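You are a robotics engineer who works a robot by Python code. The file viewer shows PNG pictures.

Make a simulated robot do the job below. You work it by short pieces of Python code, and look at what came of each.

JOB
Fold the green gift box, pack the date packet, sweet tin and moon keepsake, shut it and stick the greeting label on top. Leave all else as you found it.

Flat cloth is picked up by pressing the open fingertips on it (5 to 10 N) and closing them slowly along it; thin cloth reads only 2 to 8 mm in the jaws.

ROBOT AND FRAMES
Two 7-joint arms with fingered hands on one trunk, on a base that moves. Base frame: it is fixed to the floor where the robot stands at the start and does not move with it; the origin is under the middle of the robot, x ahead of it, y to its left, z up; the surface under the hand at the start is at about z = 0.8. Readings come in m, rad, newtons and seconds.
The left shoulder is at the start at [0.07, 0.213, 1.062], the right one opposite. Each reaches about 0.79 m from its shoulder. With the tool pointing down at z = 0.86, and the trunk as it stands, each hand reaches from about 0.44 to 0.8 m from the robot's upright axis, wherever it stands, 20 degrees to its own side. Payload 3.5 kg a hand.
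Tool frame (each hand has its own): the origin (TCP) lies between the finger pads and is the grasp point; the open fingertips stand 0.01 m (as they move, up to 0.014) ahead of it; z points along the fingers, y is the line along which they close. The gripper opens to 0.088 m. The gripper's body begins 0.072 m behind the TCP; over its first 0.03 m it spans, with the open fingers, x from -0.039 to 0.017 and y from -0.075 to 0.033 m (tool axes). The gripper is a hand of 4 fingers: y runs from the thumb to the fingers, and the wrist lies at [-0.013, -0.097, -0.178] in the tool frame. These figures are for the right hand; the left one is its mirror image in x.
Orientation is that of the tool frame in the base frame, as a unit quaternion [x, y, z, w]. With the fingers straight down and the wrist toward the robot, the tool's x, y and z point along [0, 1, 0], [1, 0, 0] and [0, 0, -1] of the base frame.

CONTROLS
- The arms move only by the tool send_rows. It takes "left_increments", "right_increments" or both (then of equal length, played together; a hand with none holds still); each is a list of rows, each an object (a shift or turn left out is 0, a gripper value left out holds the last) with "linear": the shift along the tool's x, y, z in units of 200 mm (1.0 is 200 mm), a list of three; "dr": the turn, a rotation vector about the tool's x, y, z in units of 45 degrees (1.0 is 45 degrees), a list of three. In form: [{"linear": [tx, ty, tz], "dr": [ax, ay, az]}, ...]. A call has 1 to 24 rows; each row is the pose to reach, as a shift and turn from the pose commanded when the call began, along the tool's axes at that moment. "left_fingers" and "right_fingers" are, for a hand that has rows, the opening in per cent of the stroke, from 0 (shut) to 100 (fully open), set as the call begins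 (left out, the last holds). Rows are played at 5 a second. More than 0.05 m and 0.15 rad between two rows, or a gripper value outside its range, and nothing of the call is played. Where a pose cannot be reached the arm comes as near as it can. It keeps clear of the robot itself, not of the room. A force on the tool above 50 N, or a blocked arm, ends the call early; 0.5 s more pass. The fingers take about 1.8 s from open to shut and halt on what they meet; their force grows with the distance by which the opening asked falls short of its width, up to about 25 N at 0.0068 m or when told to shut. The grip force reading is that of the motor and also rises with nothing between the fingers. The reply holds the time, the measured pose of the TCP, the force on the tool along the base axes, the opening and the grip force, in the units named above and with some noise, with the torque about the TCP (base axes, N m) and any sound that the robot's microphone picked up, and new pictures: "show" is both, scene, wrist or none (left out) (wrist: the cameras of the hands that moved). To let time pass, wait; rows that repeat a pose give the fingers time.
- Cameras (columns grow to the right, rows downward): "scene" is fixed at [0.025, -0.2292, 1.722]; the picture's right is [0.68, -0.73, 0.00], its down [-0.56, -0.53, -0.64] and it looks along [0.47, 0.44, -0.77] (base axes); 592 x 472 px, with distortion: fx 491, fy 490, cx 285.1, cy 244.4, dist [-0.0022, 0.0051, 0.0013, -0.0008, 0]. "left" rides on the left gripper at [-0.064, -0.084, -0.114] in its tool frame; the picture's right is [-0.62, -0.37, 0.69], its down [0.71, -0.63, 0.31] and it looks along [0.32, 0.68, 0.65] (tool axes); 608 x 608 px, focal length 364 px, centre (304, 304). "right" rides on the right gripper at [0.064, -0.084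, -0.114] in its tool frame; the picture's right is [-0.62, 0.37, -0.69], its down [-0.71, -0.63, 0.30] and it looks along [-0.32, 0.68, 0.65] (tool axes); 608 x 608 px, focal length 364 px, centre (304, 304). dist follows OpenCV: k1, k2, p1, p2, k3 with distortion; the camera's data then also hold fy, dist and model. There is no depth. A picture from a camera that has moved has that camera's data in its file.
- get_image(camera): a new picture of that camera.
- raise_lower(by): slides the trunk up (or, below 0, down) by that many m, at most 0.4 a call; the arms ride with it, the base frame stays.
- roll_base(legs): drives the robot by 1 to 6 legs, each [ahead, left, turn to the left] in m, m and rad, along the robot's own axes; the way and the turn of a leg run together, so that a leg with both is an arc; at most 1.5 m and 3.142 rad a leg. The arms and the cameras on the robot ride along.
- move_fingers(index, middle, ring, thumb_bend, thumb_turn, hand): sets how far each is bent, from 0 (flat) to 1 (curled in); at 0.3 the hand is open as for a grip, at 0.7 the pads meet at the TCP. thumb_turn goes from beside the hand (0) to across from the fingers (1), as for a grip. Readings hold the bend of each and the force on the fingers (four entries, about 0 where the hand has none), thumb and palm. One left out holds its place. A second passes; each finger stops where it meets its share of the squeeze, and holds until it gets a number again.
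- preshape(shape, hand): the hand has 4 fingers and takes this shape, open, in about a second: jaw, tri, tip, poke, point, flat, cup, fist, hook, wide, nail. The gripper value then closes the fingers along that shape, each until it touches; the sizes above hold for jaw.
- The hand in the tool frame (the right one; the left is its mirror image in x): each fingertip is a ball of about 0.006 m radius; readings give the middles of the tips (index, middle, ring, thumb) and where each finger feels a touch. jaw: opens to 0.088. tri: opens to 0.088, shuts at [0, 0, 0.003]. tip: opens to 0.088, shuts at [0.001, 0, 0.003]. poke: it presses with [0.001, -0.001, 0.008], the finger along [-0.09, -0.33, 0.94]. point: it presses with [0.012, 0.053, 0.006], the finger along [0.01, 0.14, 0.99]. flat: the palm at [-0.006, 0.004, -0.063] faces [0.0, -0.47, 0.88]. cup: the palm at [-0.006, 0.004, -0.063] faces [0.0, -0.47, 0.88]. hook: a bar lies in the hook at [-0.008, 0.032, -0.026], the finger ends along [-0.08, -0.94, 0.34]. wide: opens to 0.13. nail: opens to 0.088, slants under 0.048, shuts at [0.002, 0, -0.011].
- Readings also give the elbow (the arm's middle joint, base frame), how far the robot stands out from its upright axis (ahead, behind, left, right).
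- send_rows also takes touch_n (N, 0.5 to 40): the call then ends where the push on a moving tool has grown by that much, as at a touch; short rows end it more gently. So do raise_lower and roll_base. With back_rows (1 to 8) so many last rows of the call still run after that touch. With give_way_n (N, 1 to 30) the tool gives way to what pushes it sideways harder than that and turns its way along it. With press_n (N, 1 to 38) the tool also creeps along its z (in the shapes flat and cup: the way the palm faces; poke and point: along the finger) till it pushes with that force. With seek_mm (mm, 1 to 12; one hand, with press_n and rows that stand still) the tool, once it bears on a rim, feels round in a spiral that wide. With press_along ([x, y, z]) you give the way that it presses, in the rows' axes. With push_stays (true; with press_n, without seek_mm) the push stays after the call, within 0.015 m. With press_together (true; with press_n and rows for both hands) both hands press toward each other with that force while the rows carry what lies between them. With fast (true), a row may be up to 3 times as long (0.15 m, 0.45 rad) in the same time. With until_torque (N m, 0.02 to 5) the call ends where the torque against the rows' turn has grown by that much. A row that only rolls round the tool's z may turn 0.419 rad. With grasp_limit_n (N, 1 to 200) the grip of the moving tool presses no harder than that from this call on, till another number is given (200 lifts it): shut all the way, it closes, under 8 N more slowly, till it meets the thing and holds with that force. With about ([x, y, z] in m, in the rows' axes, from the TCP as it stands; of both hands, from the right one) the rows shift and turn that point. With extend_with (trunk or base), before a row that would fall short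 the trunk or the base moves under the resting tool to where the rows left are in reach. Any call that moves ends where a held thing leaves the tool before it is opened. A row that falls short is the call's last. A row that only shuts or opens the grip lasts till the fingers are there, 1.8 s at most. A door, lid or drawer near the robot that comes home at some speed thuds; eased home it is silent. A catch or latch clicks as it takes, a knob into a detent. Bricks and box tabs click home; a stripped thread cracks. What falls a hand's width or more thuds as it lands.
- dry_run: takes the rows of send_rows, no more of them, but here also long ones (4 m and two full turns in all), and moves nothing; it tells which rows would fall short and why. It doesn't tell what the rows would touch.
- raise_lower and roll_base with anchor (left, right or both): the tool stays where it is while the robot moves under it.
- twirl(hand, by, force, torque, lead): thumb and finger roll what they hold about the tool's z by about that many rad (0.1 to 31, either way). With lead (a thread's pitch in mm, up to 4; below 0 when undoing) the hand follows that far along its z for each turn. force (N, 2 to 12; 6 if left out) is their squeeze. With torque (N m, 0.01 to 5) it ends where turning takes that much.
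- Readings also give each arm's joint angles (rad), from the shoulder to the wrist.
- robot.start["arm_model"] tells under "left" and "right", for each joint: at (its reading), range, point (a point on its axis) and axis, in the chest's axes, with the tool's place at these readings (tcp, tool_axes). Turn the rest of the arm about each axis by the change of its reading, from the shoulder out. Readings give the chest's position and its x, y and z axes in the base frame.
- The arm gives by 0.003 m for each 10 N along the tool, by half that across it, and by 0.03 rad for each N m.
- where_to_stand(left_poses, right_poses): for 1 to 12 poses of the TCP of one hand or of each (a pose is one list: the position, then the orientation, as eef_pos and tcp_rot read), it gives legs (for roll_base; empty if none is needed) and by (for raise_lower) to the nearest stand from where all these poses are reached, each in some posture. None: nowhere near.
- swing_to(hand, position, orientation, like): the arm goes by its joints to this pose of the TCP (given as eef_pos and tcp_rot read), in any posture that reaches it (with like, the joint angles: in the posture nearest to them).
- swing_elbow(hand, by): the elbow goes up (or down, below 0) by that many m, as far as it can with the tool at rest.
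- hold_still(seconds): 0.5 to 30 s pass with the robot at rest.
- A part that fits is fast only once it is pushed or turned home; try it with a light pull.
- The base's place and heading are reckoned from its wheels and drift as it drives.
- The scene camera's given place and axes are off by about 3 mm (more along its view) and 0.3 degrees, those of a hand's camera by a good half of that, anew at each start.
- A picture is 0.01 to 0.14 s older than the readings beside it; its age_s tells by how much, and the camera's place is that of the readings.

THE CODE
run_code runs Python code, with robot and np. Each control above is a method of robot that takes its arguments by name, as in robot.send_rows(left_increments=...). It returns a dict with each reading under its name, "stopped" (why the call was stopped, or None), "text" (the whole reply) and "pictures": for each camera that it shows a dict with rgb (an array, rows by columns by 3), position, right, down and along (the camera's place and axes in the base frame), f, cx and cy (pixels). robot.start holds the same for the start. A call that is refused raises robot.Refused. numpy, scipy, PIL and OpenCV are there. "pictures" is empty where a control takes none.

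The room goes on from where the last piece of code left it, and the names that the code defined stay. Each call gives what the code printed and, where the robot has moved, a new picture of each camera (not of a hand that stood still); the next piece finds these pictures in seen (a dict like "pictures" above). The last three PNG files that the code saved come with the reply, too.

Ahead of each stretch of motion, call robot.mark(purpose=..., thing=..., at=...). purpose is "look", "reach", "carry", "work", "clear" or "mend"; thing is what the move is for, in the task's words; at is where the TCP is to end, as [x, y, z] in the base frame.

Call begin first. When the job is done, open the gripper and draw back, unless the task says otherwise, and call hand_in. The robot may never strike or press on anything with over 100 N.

Request:
begin()

```text
The code runs in /workdir/runs/start0.
t: 0.0
left_eef_pos: [0.4215, 0.3734, 1.0561]
left_tcp_rot: [0.707, 0.707, -0.001, -0.001]
left_force: [-0.2, -0.2, 0.1]
left_ft_torque: [0.03, 0.03, 0.04]
left_opening: 0.0877
left_gripper_force: 0.2
left_shape: jaw
left_bend: [0.3, 0.3, 0.3, 0.3, 0.97]
left_finger forces: [0.0, 0.0, 0.1, 0.0, 0.1, 0.1]
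left_fingertips: [[-0.0057, 0.0487, 0.0023], [0.0089, 0.0498, 0.0031], [0.0227, 0.0498, -0.0007], [0.0008, -0.0501, 0.0014]]
left_joint angles: [2.796, -0.202, -1.112, 2.023, -1.031, -0.37, -0.218]
left_elbow: [0.1813, 0.1786, 1.3327]
right_eef_pos: [0.5592, -0.0468, 1.0159]
right_tcp_rot: [0.708, 0.706, 0.0, -0.001]
right_force: [-0.3, 0.5, -0.3]
right_ft_torque: [-0.03, 0.01, -0.01]
right_opening: 0.0877
right_gripper_force: 0.0
right_shape: jaw
right_bend: [0.3, 0.3, 0.3, 0.3, 0.97]
right_finger forces: [0.1, 0.0, 0.0, 0.1, 0.0, 0.0]
right_fingertips: [[0.0054, 0.0484, 0.0016], [-0.0094, 0.05, 0.0032], [-0.0234, 0.0498, -0.0006], [0.0003, -0.0493, 0.0013]]
right_joint angles: [2.48, 0.129, 0.911, 1.578, 0.944, -0.255, -0.127]
right_elbow: [0.269, -0.2294, 1.2841]
trunk travel left (down, up): [-0.625, 0.215]
robot x, y, heading: [-0.0011, 0.0012, 0.006]
stands out: [0.624, 0.265, 0.428, 0.296]
chest position: [0.0039, 0.0007, 1.0613]
chest axes: [[1.0, 0.0, -0.0028], [0.0, 1.0, -0.0007], [0.0028, 0.0007, 1.0]]
at 0 s; pictures: scene, right, left
```

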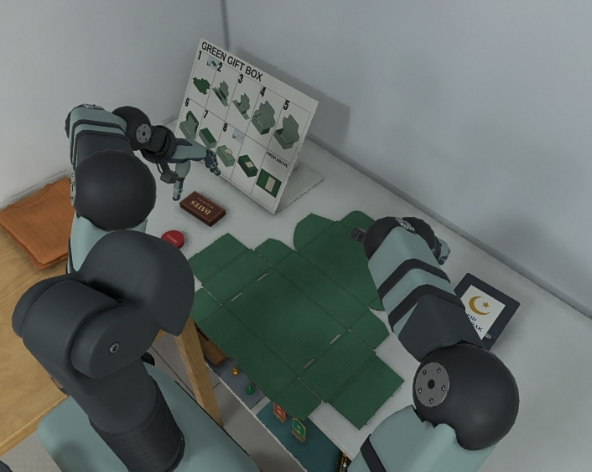

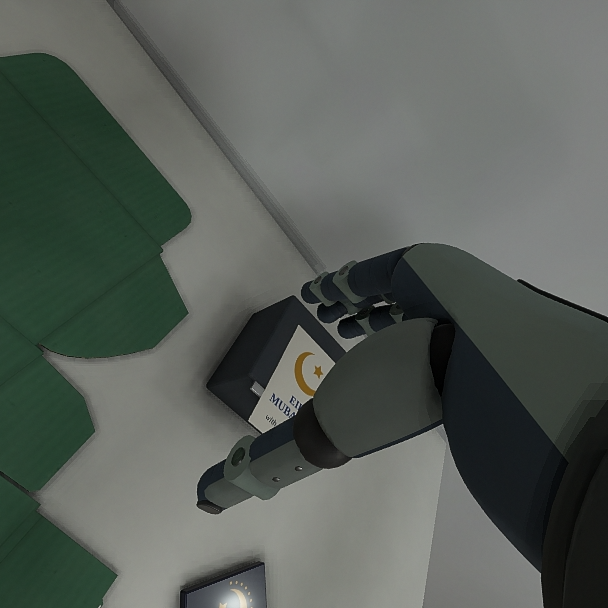

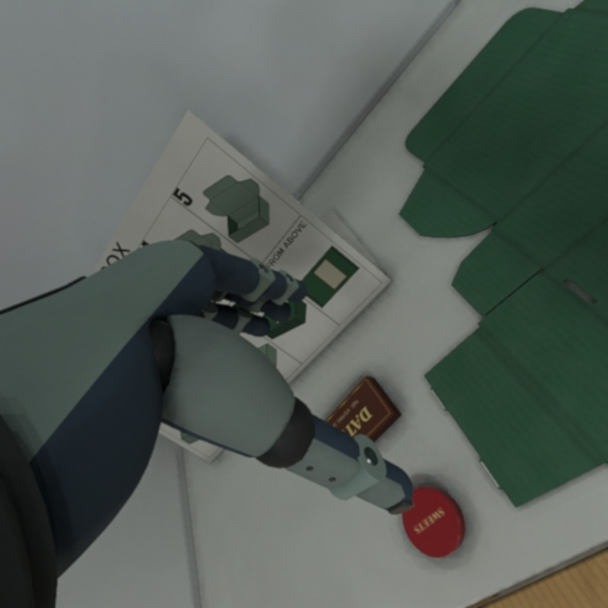

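```python
import numpy as np, cv2, json
from PIL import Image
print(robot.start.keys())
P=robot.start['pictures']
for k,v in P.items():
    print(k,{a:(b if a!='rgb' else b.shape) for a,b in v.items()})
print(robot.start['arm_model'])
def save(name,img,crop=None,s=2):
    if crop is not None:
        x0,y0,x1,y1=crop; img=img[y0:y1,x0:x1]
    img=cv2.resize(img,None,fx=s,fy=s,interpolation=cv2.INTER_CUBIC)
    Image.fromarray(img).save(name)
save('a.png',P['scene']['rgb'],(160,25,340,225),6)
save('b.png',P['scene']['rgb'],(150,170,540,472),3)
save('c.png',P['left']['rgb'],None,2)
```

```text
dict_keys(['stopped', 'text', 't', 'left_eef_pos', 'left_tcp_rot', 'left_force', 'left_ft_torque', 'left_opening', 'left_gripper_force', 'left_shape', 'left_bend', 'left_finger forces', 'left_fingertips', 'left_joint angles', 'left_elbow', 'right_eef_pos', 'right_tcp_rot', 'right_force', 'right_ft_torque', 'right_opening', 'right_gripper_force', 'right_shape', 'right_bend', 'right_finger forces', 'right_fingertips', 'right_joint angles', 'right_elbow', 'trunk travel left (down, up)', 'robot x, y, heading', 'stands out', 'chest position', 'chest axes', 'pictures', 'arm_model'])
scene {'position': array([ 0.025 , -0.2292,  1.722 ]), 'right': array([ 0.6819, -0.7314,  0.    ]), 'down': array([-0.5631, -0.525 , -0.6383]), 'along': array([ 0.4668,  0.4353, -0.7698]), 'f': 491.0, 'cx': 285.1, 'cy': 244.4, 'fy': 490.0, 'dist': array([-0.0022,  0.0051,  0.0013, -0.0008,  0.    ]), 'model': 'radial', 'age_s': 0.093, 'rgb': (472, 592, 3)}
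right {'position': array([0.4765, 0.018 , 1.1309]), 'right': array([ 0.3697, -0.6188,  0.693 ]), 'down': array([-0.6301, -0.7151, -0.3024]), 'along': array([ 0.6828, -0.3249, -0.6544]), 'f': 363.8, 'cx': 304.0, 'cy': 304.0, 'age_s': 0.094, 'rgb': (608, 608, 3)}
left {'position': array([0.3376, 0.3091, 1.1676]), 'right': array([-0.3697, -0.6199, -0.6922]), 'down': array([-0.6301,  0.7147, -0.3034]), 'along': array([ 0.6828,  0.3239, -0.6548]), 'f': 363.8, 'cx': 304.0, 'cy': 304.0, 'age_s': 0.068, 'rgb': (608, 608, 3)}
{'left': {'at': [2.79654, -0.20298, -1.11108, 2.02301, -1.03079, -0.37088, -0.21852], 'range': [[-1.15192, 2.96706], [-0.40143, 2.56563], [-2.56563, 2.56563], [0.03491, 2.51327], [-1.46608, 1.46608], [-2.00713, 2.00713], [-3.00197, 3.00197]], 'point': [[0.0671, 0.1447, 0.0004], [0.0671, 0.2122, 0.0005], [0.0961, 0.1943, 0.0822], [0.1779, 0.1779, 0.2734], [0.2561, 0.3782, 0.2127], [0.3172, 0.3839, 0.1745], [0.3505, 0.384, 0.1308]], 'axis': [[0.0, -1.0, -0.0007], [-0.942, -0.0002, 0.3356], [-0.3287, 0.2023, -0.9225], [-0.8142, 0.4344, 0.3853], [0.5048, 0.2016, 0.8394], [0.1725, -0.9763, 0.1307], [-0.6054, -0.0004, 0.7959]], 'slides': [False, False, False, False, False, False, False], 'tcp': [0.4149, 0.3714, -0.0029], 'tool_axes': [[0.0001, 1.0, 0.0006], [1.0, -0.0001, 0.0046], [0.0046, 0.0006, -1.0]]}, 'right': {'at': [2.47994, 0.12846, 0.91159, 1.57778, 0.94422, -0.25534, -0.12706], 'range': [[-1.15192, 2.96706], [-0.40143, 2.56563], [-2.56563, 2.56563], [0.03491, 2.51327], [-1.46608, 1.46608], [-2.00713, 2.00713], [-3.00197, 3.00197]], 'point': [[0.0671, -0.1461, 0.0003], [0.0671, -0.2136, 0.0002], [0.1208, -0.225, 0.0696], [0.262, -0.2289, 0.2231], [0.3998, -0.0585, 0.1792], [0.4566, -0.0608, 0.1345], [0.4899, -0.0607, 0.0907]], 'axis': [[0.0, -1.0, -0.0007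], [0.7907, 0.0004, -0.6123], [0.6072, -0.1287, 0.784], [-0.577, 0.607, 0.5465], [-0.611, 0.1232, -0.782], [-0.1007, -0.9919, -0.0775], [0.6053, 0.0007, -0.796]], 'slides': [False, False, False, False, False, False, False], 'tcp': [0.5542, -0.048, -0.0429], 'tool_axes': [[-0.0001, 1.0, 0.0009], [1.0, 0.0001, 0.0044], [0.0044, 0.0009, -1.0]]}}
at 0 s; pictures: a.png, b.png, c.png
```

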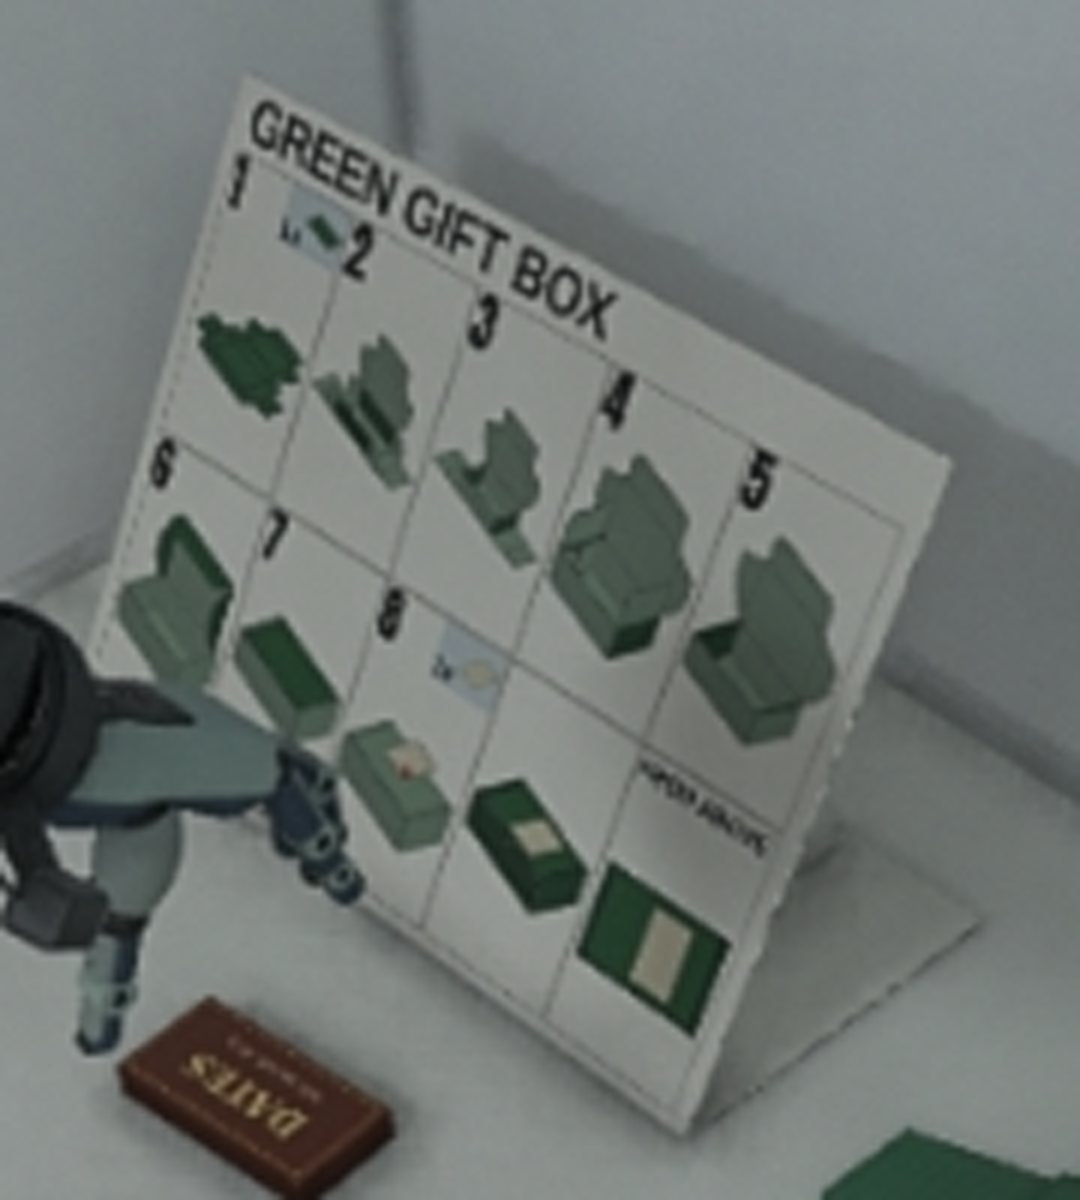

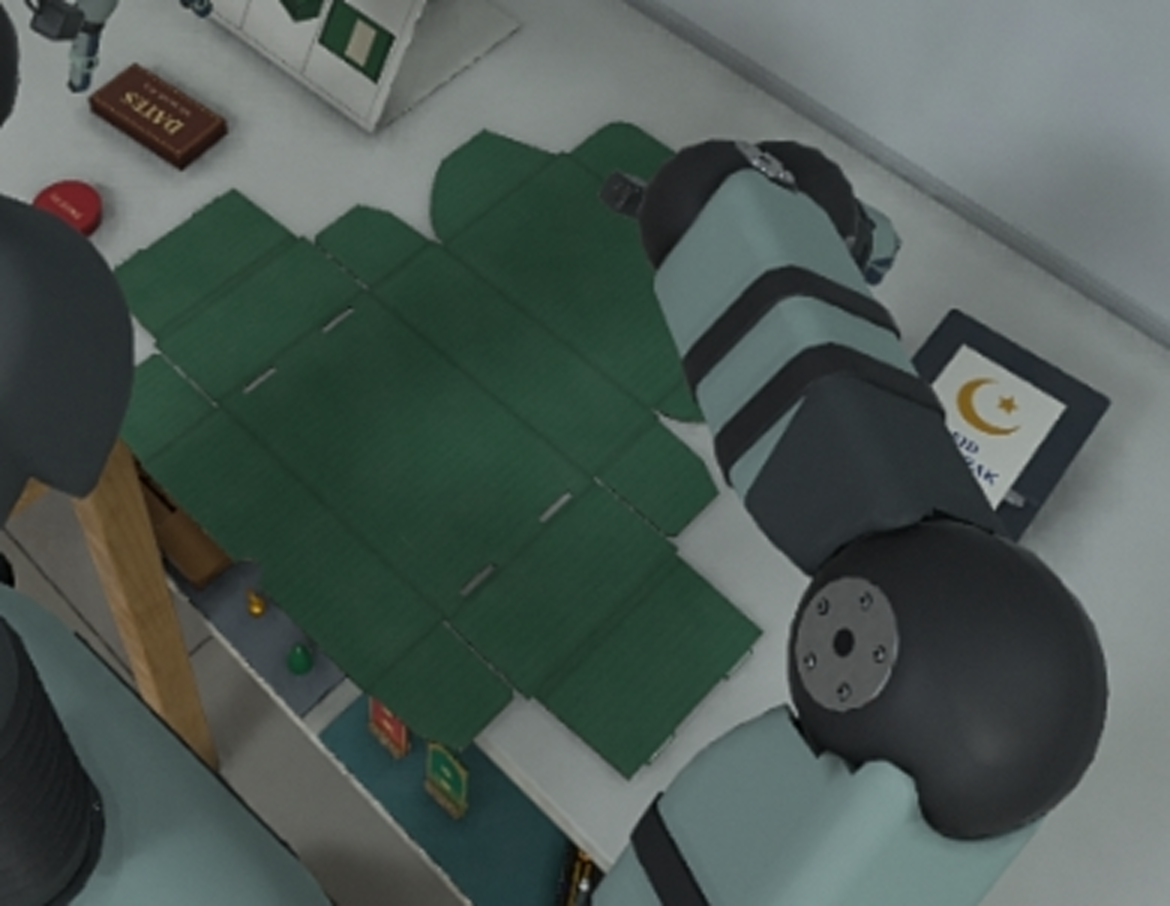

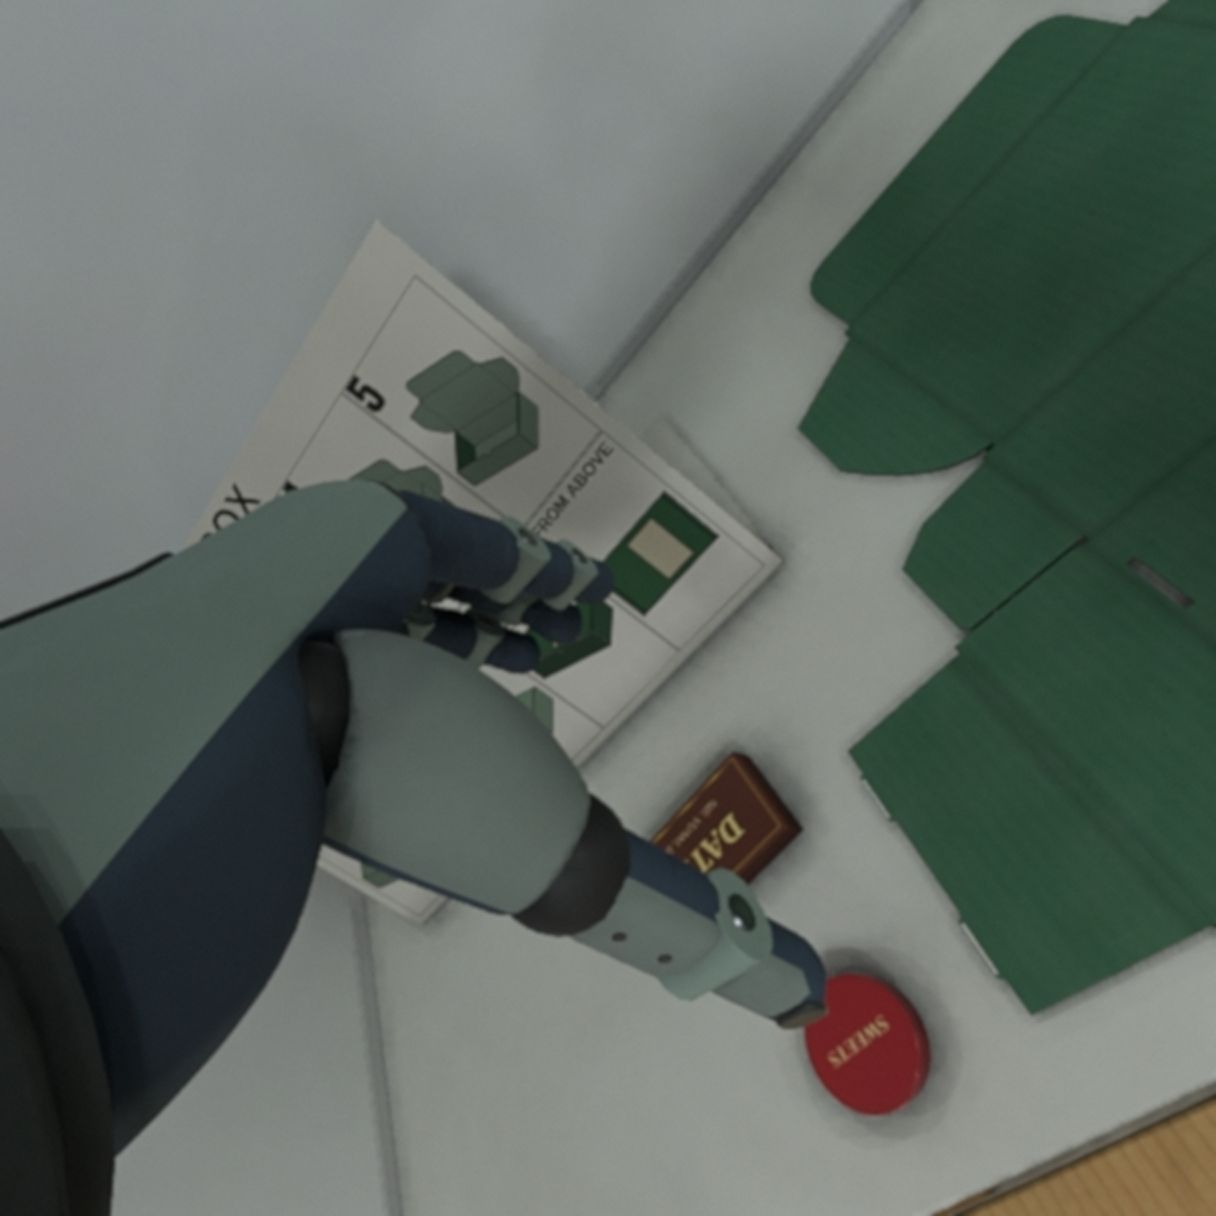

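```python
import time
def avg_img(cam,n=6):
    ims=[];
    for i in range(n):
        r=robot.get_image(camera=cam)
        p=r['pictures'][cam]; ims.append(p['rgb'].astype(np.float32))
    p=dict(p); p['rgb']=np.clip(np.mean(ims,0),0,255).astype(np.uint8); p['t']=r.get('t')
    return p
def proj(c,X):
    X=np.asarray(X,float); d=X-c['position']
    x=d@c['right']; y=d@c['down']; z=d@c['along']
    x=x/z;y=y/z
    if 'dist' in c:
        k1,k2,p1,p2,k3=c['dist']; r2=x*x+y*y
        k=1+k1*r2+k2*r2*r2+k3*r2**3
        x,y=x*k+2*p1*x*y+p2*(r2+2*x*x), y*k+p1*(r2+2*y*y)+2*p2*x*y
    return np.stack([c['cx']+c['f']*x, c['cy']+c.get('fy',c['f'])*y],-1)
def ray(c,u,v):
    x=(u-c['cx'])/c['f']; y=(v-c['cy'])/c.get('fy',c['f'])
    if 'dist' in c:
        pt=cv2.undistortPoints(np.array([[[x,y]]],float),np.eye(3),np.array(c['dist'],float))[0,0]; x,y=pt
    d=c['along']+x*c['right']+y*c['down']; return d/np.linalg.norm(d)
def bp(c,u,v,z):
    d=ray(c,u,v); t=(z-c['position'][2])/d[2]; return c['position']+t*d
def tri(obs):
    A=np.zeros((3,3));b=np.zeros(3)
    for c,u,v in obs:
        d=ray(c,u,v); M=np.eye(3)-np.outer(d,d); A+=M; b+=M@c['position']
    X=np.linalg.solve(A,b)
    return X,[np.round(proj(c,X)-np.array([u,v]),1) for c,u,v in obs]
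def ortho(c,z,xr,yr,res=0.0007,grid=0.05,gain=1.0):
    xs=np.arange(xr[1],xr[0],-res); ys=np.arange(yr[1],yr[0],-res)
    X,Y=np.meshgrid(xs,ys,indexing='ij')
    Pts=np.stack([X,Y,np.full_like(X,z)],-1)
    uv=proj(c,Pts).astype(np.float32)
    dep=(Pts-c['position'])@c['along']
    im=cv2.remap(c['rgb'],uv[...,0],uv[...,1],cv2.INTER_CUBIC); im[dep<0.02]=0
    im=np.clip(im.astype(float)*gain,0,255).astype(np.uint8)
    if grid:
        for x in np.arange(np.ceil(xr[0]/grid)*grid,xr[1],grid):
            r=int(round((xr[1]-x)/res)); 
            for y in np.arange(np.ceil(yr[0]/grid)*grid,yr[1],grid):
                cc=int(round((yr[1]-y)/res)); cv2.drawMarker(im,(cc,r),(255,255,0),cv2.MARKER_CROSS,7,1)
            cv2.putText(im,'%.2f'%x,(2,r+4),cv2.FONT_HERSHEY_SIMPLEX,0.45,(255,0,0),1)
        for y in np.arange(np.ceil(yr[0]/grid)*grid,yr[1],grid):
            cc=int(round((yr[1]-y)/res)); cv2.putText(im,'%.2f'%y,(cc-18,12),cv2.FONT_HERSHEY_SIMPLEX,0.45,(255,0,0),1)
    return im
S0=avg_img('scene');L0=avg_img('left');R0=avg_img('right')
print(S0['t'])
for n,c in zip('abc',(S0,L0,R0)):
    Image.fromarray(ortho(c,0.802,(0.2,0.85),(-0.4,0.55),0.0007,gain=1.5)).save(n+'.png')
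```

```text
None
at 0 s; pictures: a.png, b.png, c.png
```

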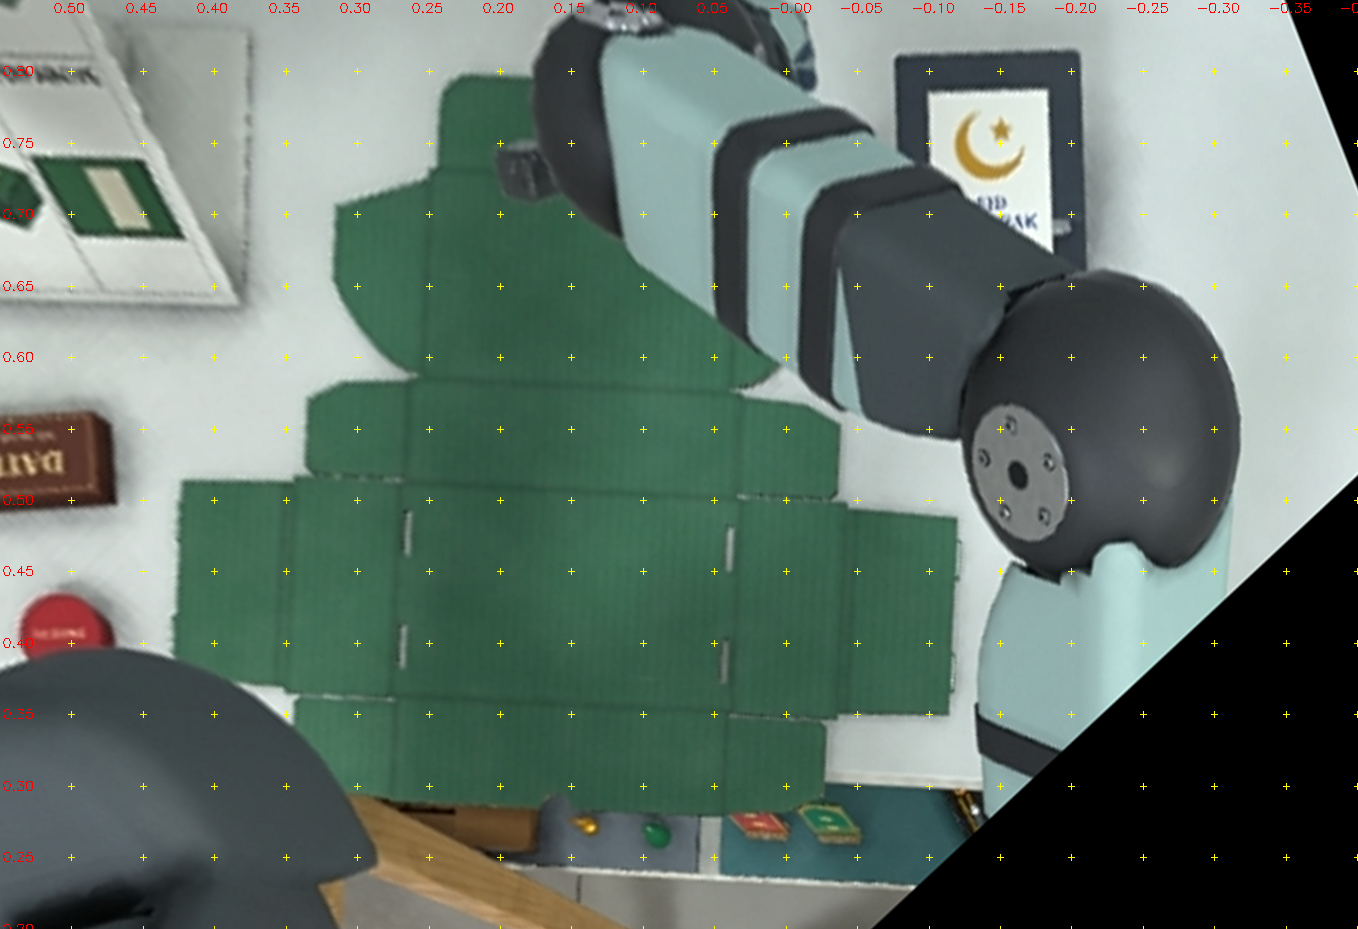

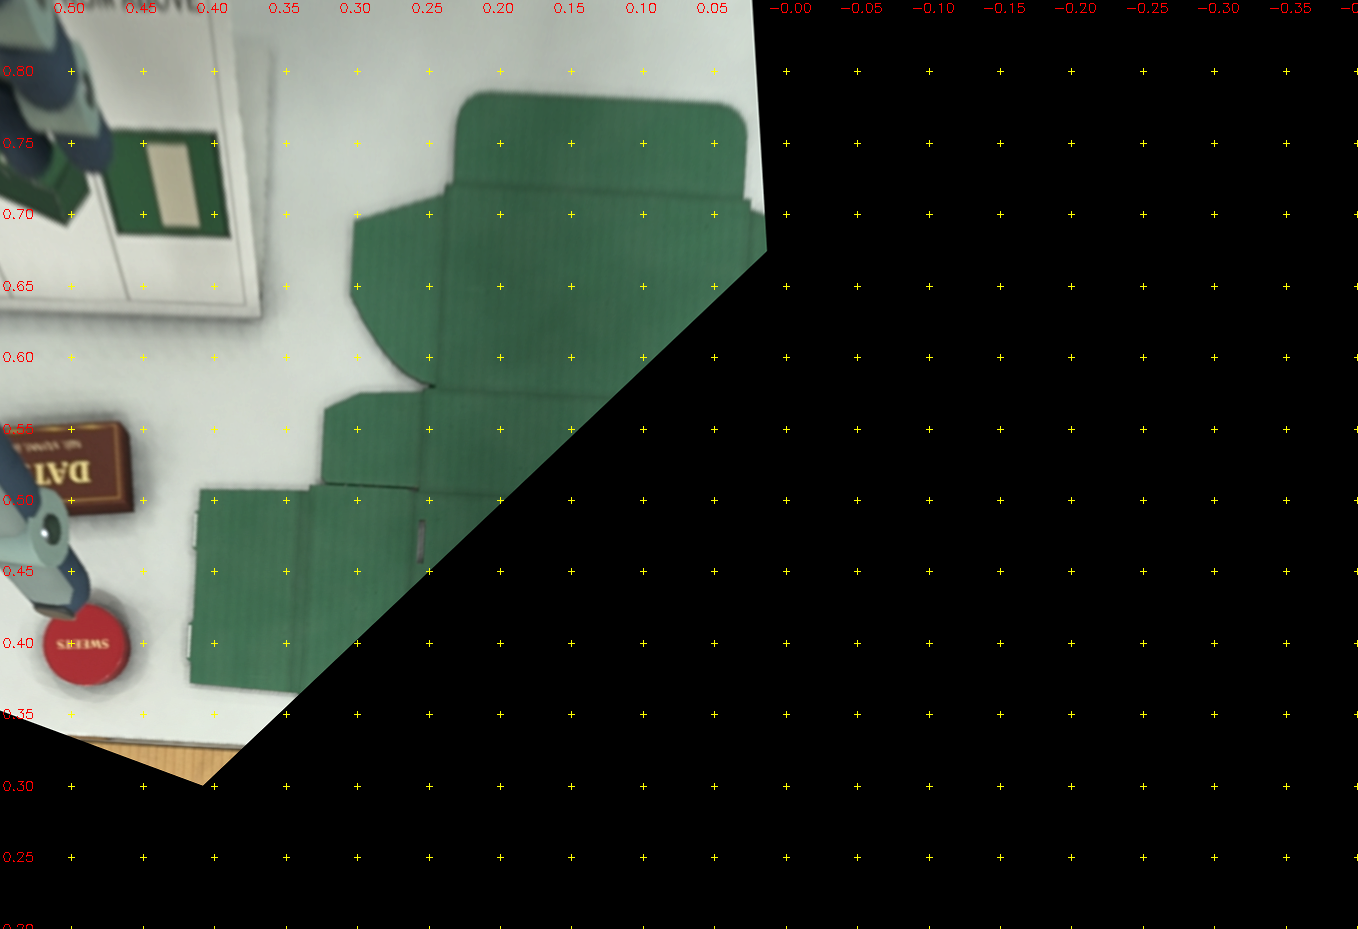

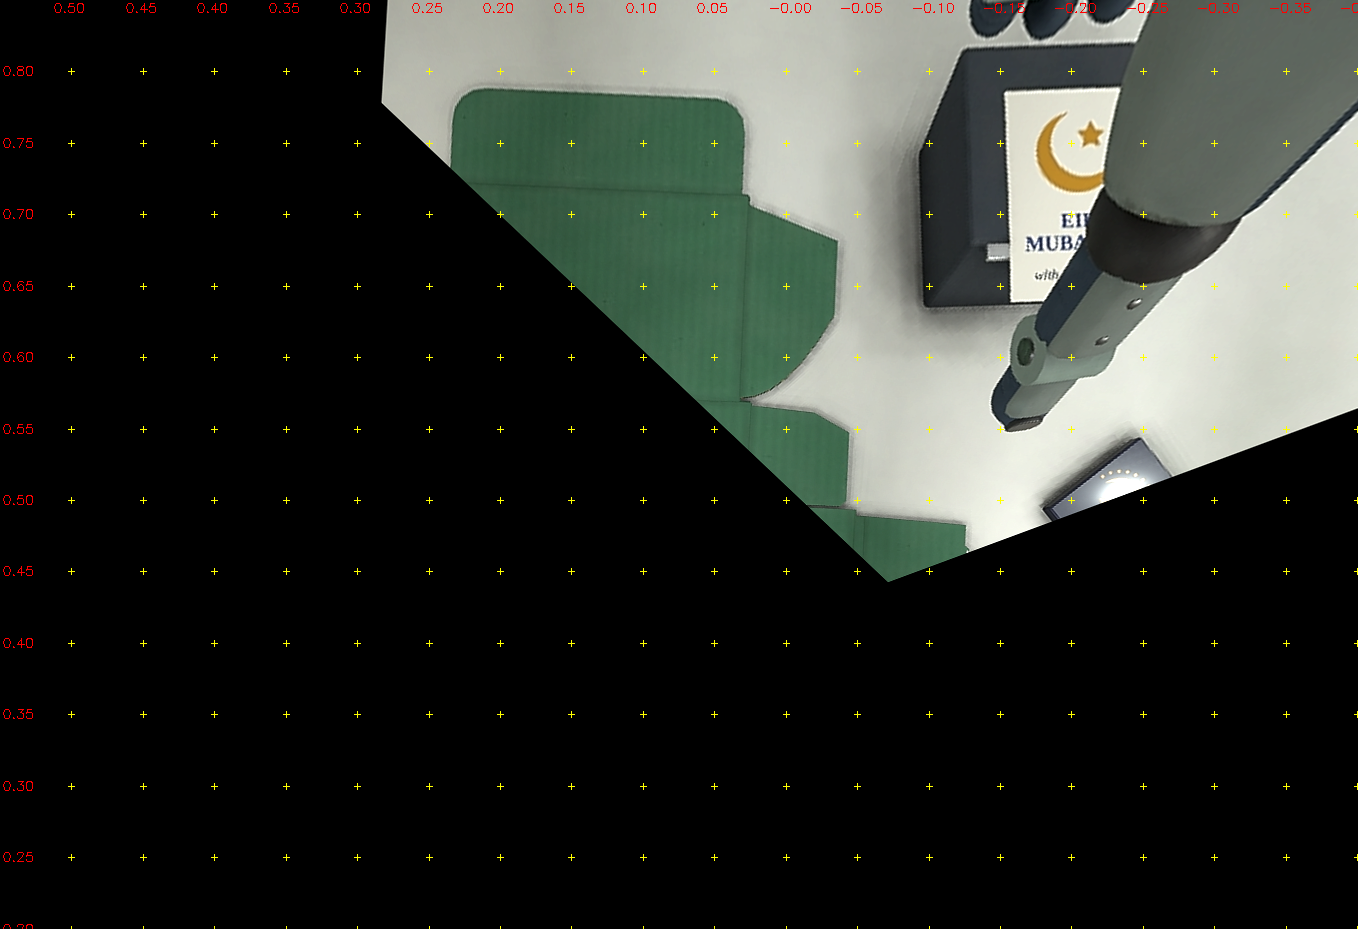

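```python
def gam(img,g=1.6): return np.clip(img.astype(float)*g,0,255).astype(np.uint8)
save('a.png',gam(R0['rgb']),(0,30,240,340),4)
save('b.png',gam(R0['rgb']),(0,300,330,608),4)
save('c.png',gam(L0['rgb']),(380,130,608,530),3)
```

```text
at 0 s; pictures: a.png, b.png, c.png
```

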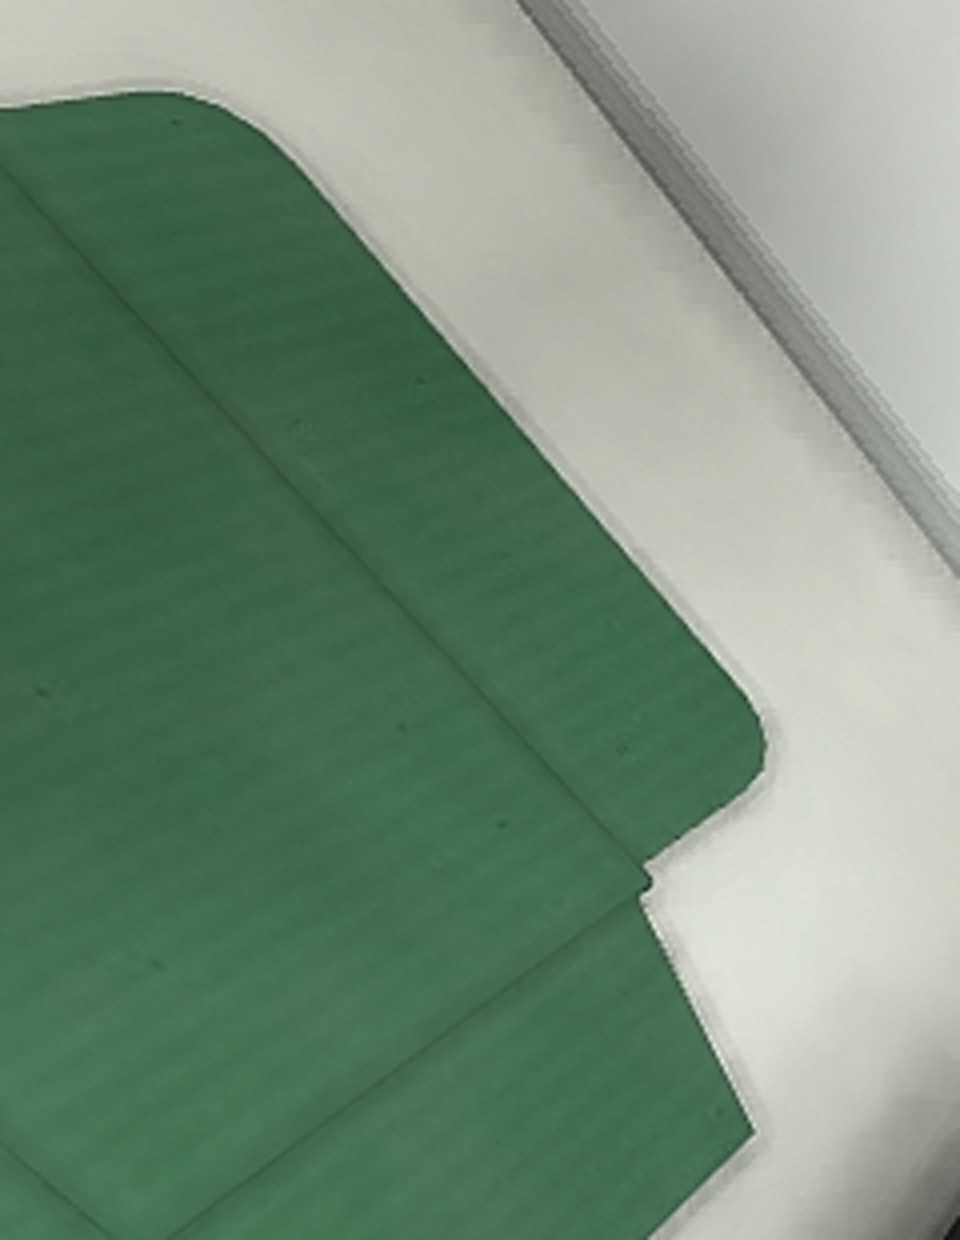

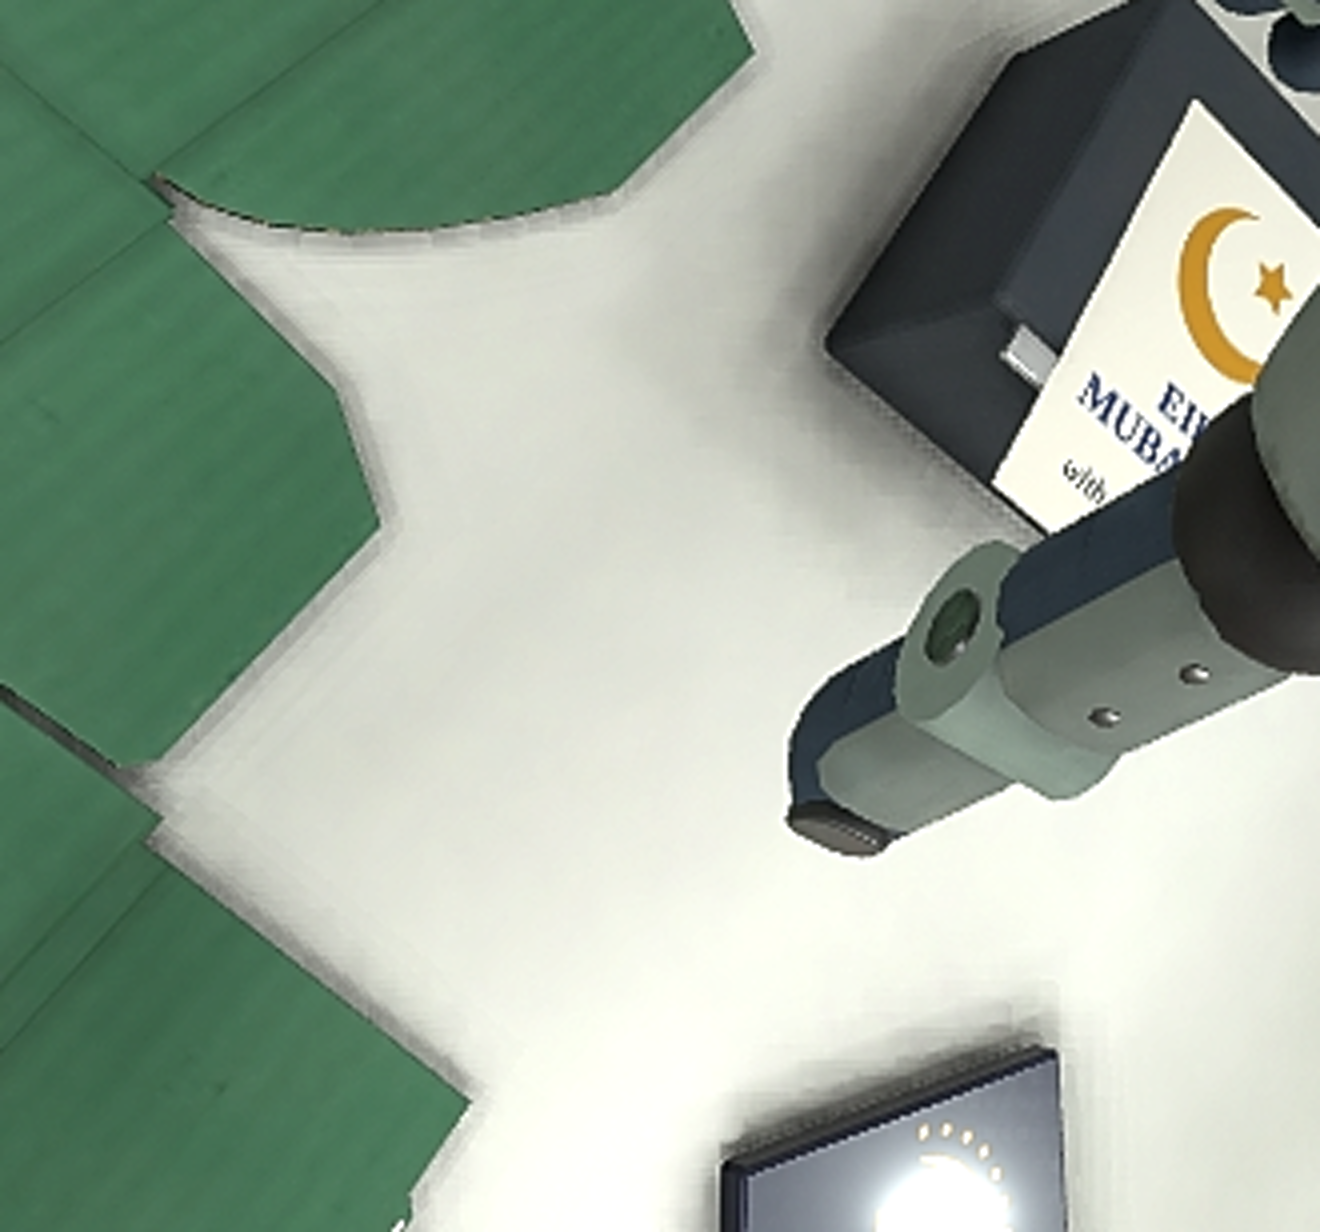

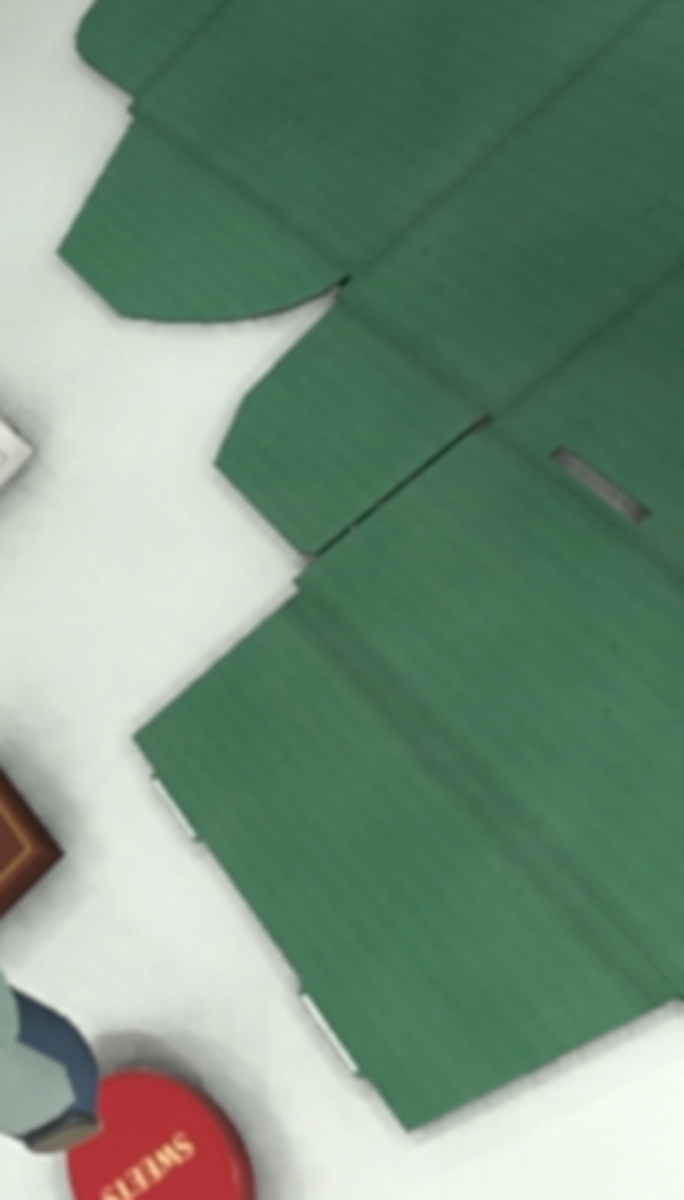

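```python
def ortho2(c,O,U,V,ur,vr,res=0.0005,grid=0.02,gain=1.5,lab=2):
    # picture up = +U, picture left = +V
    us=np.arange(ur[1],ur[0],-res); vs=np.arange(vr[1],vr[0],-res)
    A,B=np.meshgrid(us,vs,indexing='ij')
    Pts=np.asarray(O)+A[...,None]*np.asarray(U)+B[...,None]*np.asarray(V)
    uv=proj(c,Pts).astype(np.float32); dep=(Pts-c['position'])@c['along']
    im=cv2.remap(c['rgb'],uv[...,0],uv[...,1],cv2.INTER_CUBIC); im[dep<0.02]=0
    im=np.clip(im.astype(float)*gain,0,255).astype(np.uint8)
    if grid:
        iu=range(int(np.ceil(ur[0]/grid)),int(np.floor(ur[1]/grid))+1); iv=range(int(np.ceil(vr[0]/grid)),int(np.floor(vr[1]/grid))+1)
        for i in iu:
            r=int(round((ur[1]-i*grid)/res))
            for j in iv:
                cv2.drawMarker(im,(int(round((vr[1]-j*grid)/res)),r),(255,255,0),cv2.MARKER_CROSS,5,1)
            if i%lab==0: cv2.putText(im,'%d'%round(i*grid*1000),(2,r+4),cv2.FONT_HERSHEY_SIMPLEX,0.45,(255,0,0),1)
        for j in iv:
            if j%lab==0: cv2.putText(im,'%d'%round(j*grid*1000),(int(round((vr[1]-j*grid)/res))-14,12),cv2.FONT_HERSHEY_SIMPLEX,0.45,(255,0,0),1)
    return im
def axes(a): return np.array([np.cos(a),np.sin(a),0]),np.array([-np.sin(a),np.cos(a),0])
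yaw0=np.radians(-2.3); U,V=axes(yaw0)
O=np.array([0.428,0.143,0.802])
imL=ortho2(L0,O,U,V,(-0.16,0.37),(0,0.30),0.0005); imR=ortho2(R0,O,U,V,(-0.16,0.37),(-0.30,0),0.0005)
Image.fromarray(np.hstack([imL,imR])).save('a.png')
Image.fromarray(ortho2(S0,O+[0.0065,0.0095,0],U,V,(-0.16,0.37),(-0.30,0.30),0.0005)).save('b.png')
save('c.png',gam(S0['rgb'],1.3),(0,150,400,472),3)
```

```text
at 0 s; pictures: a.png, b.png, c.png
```

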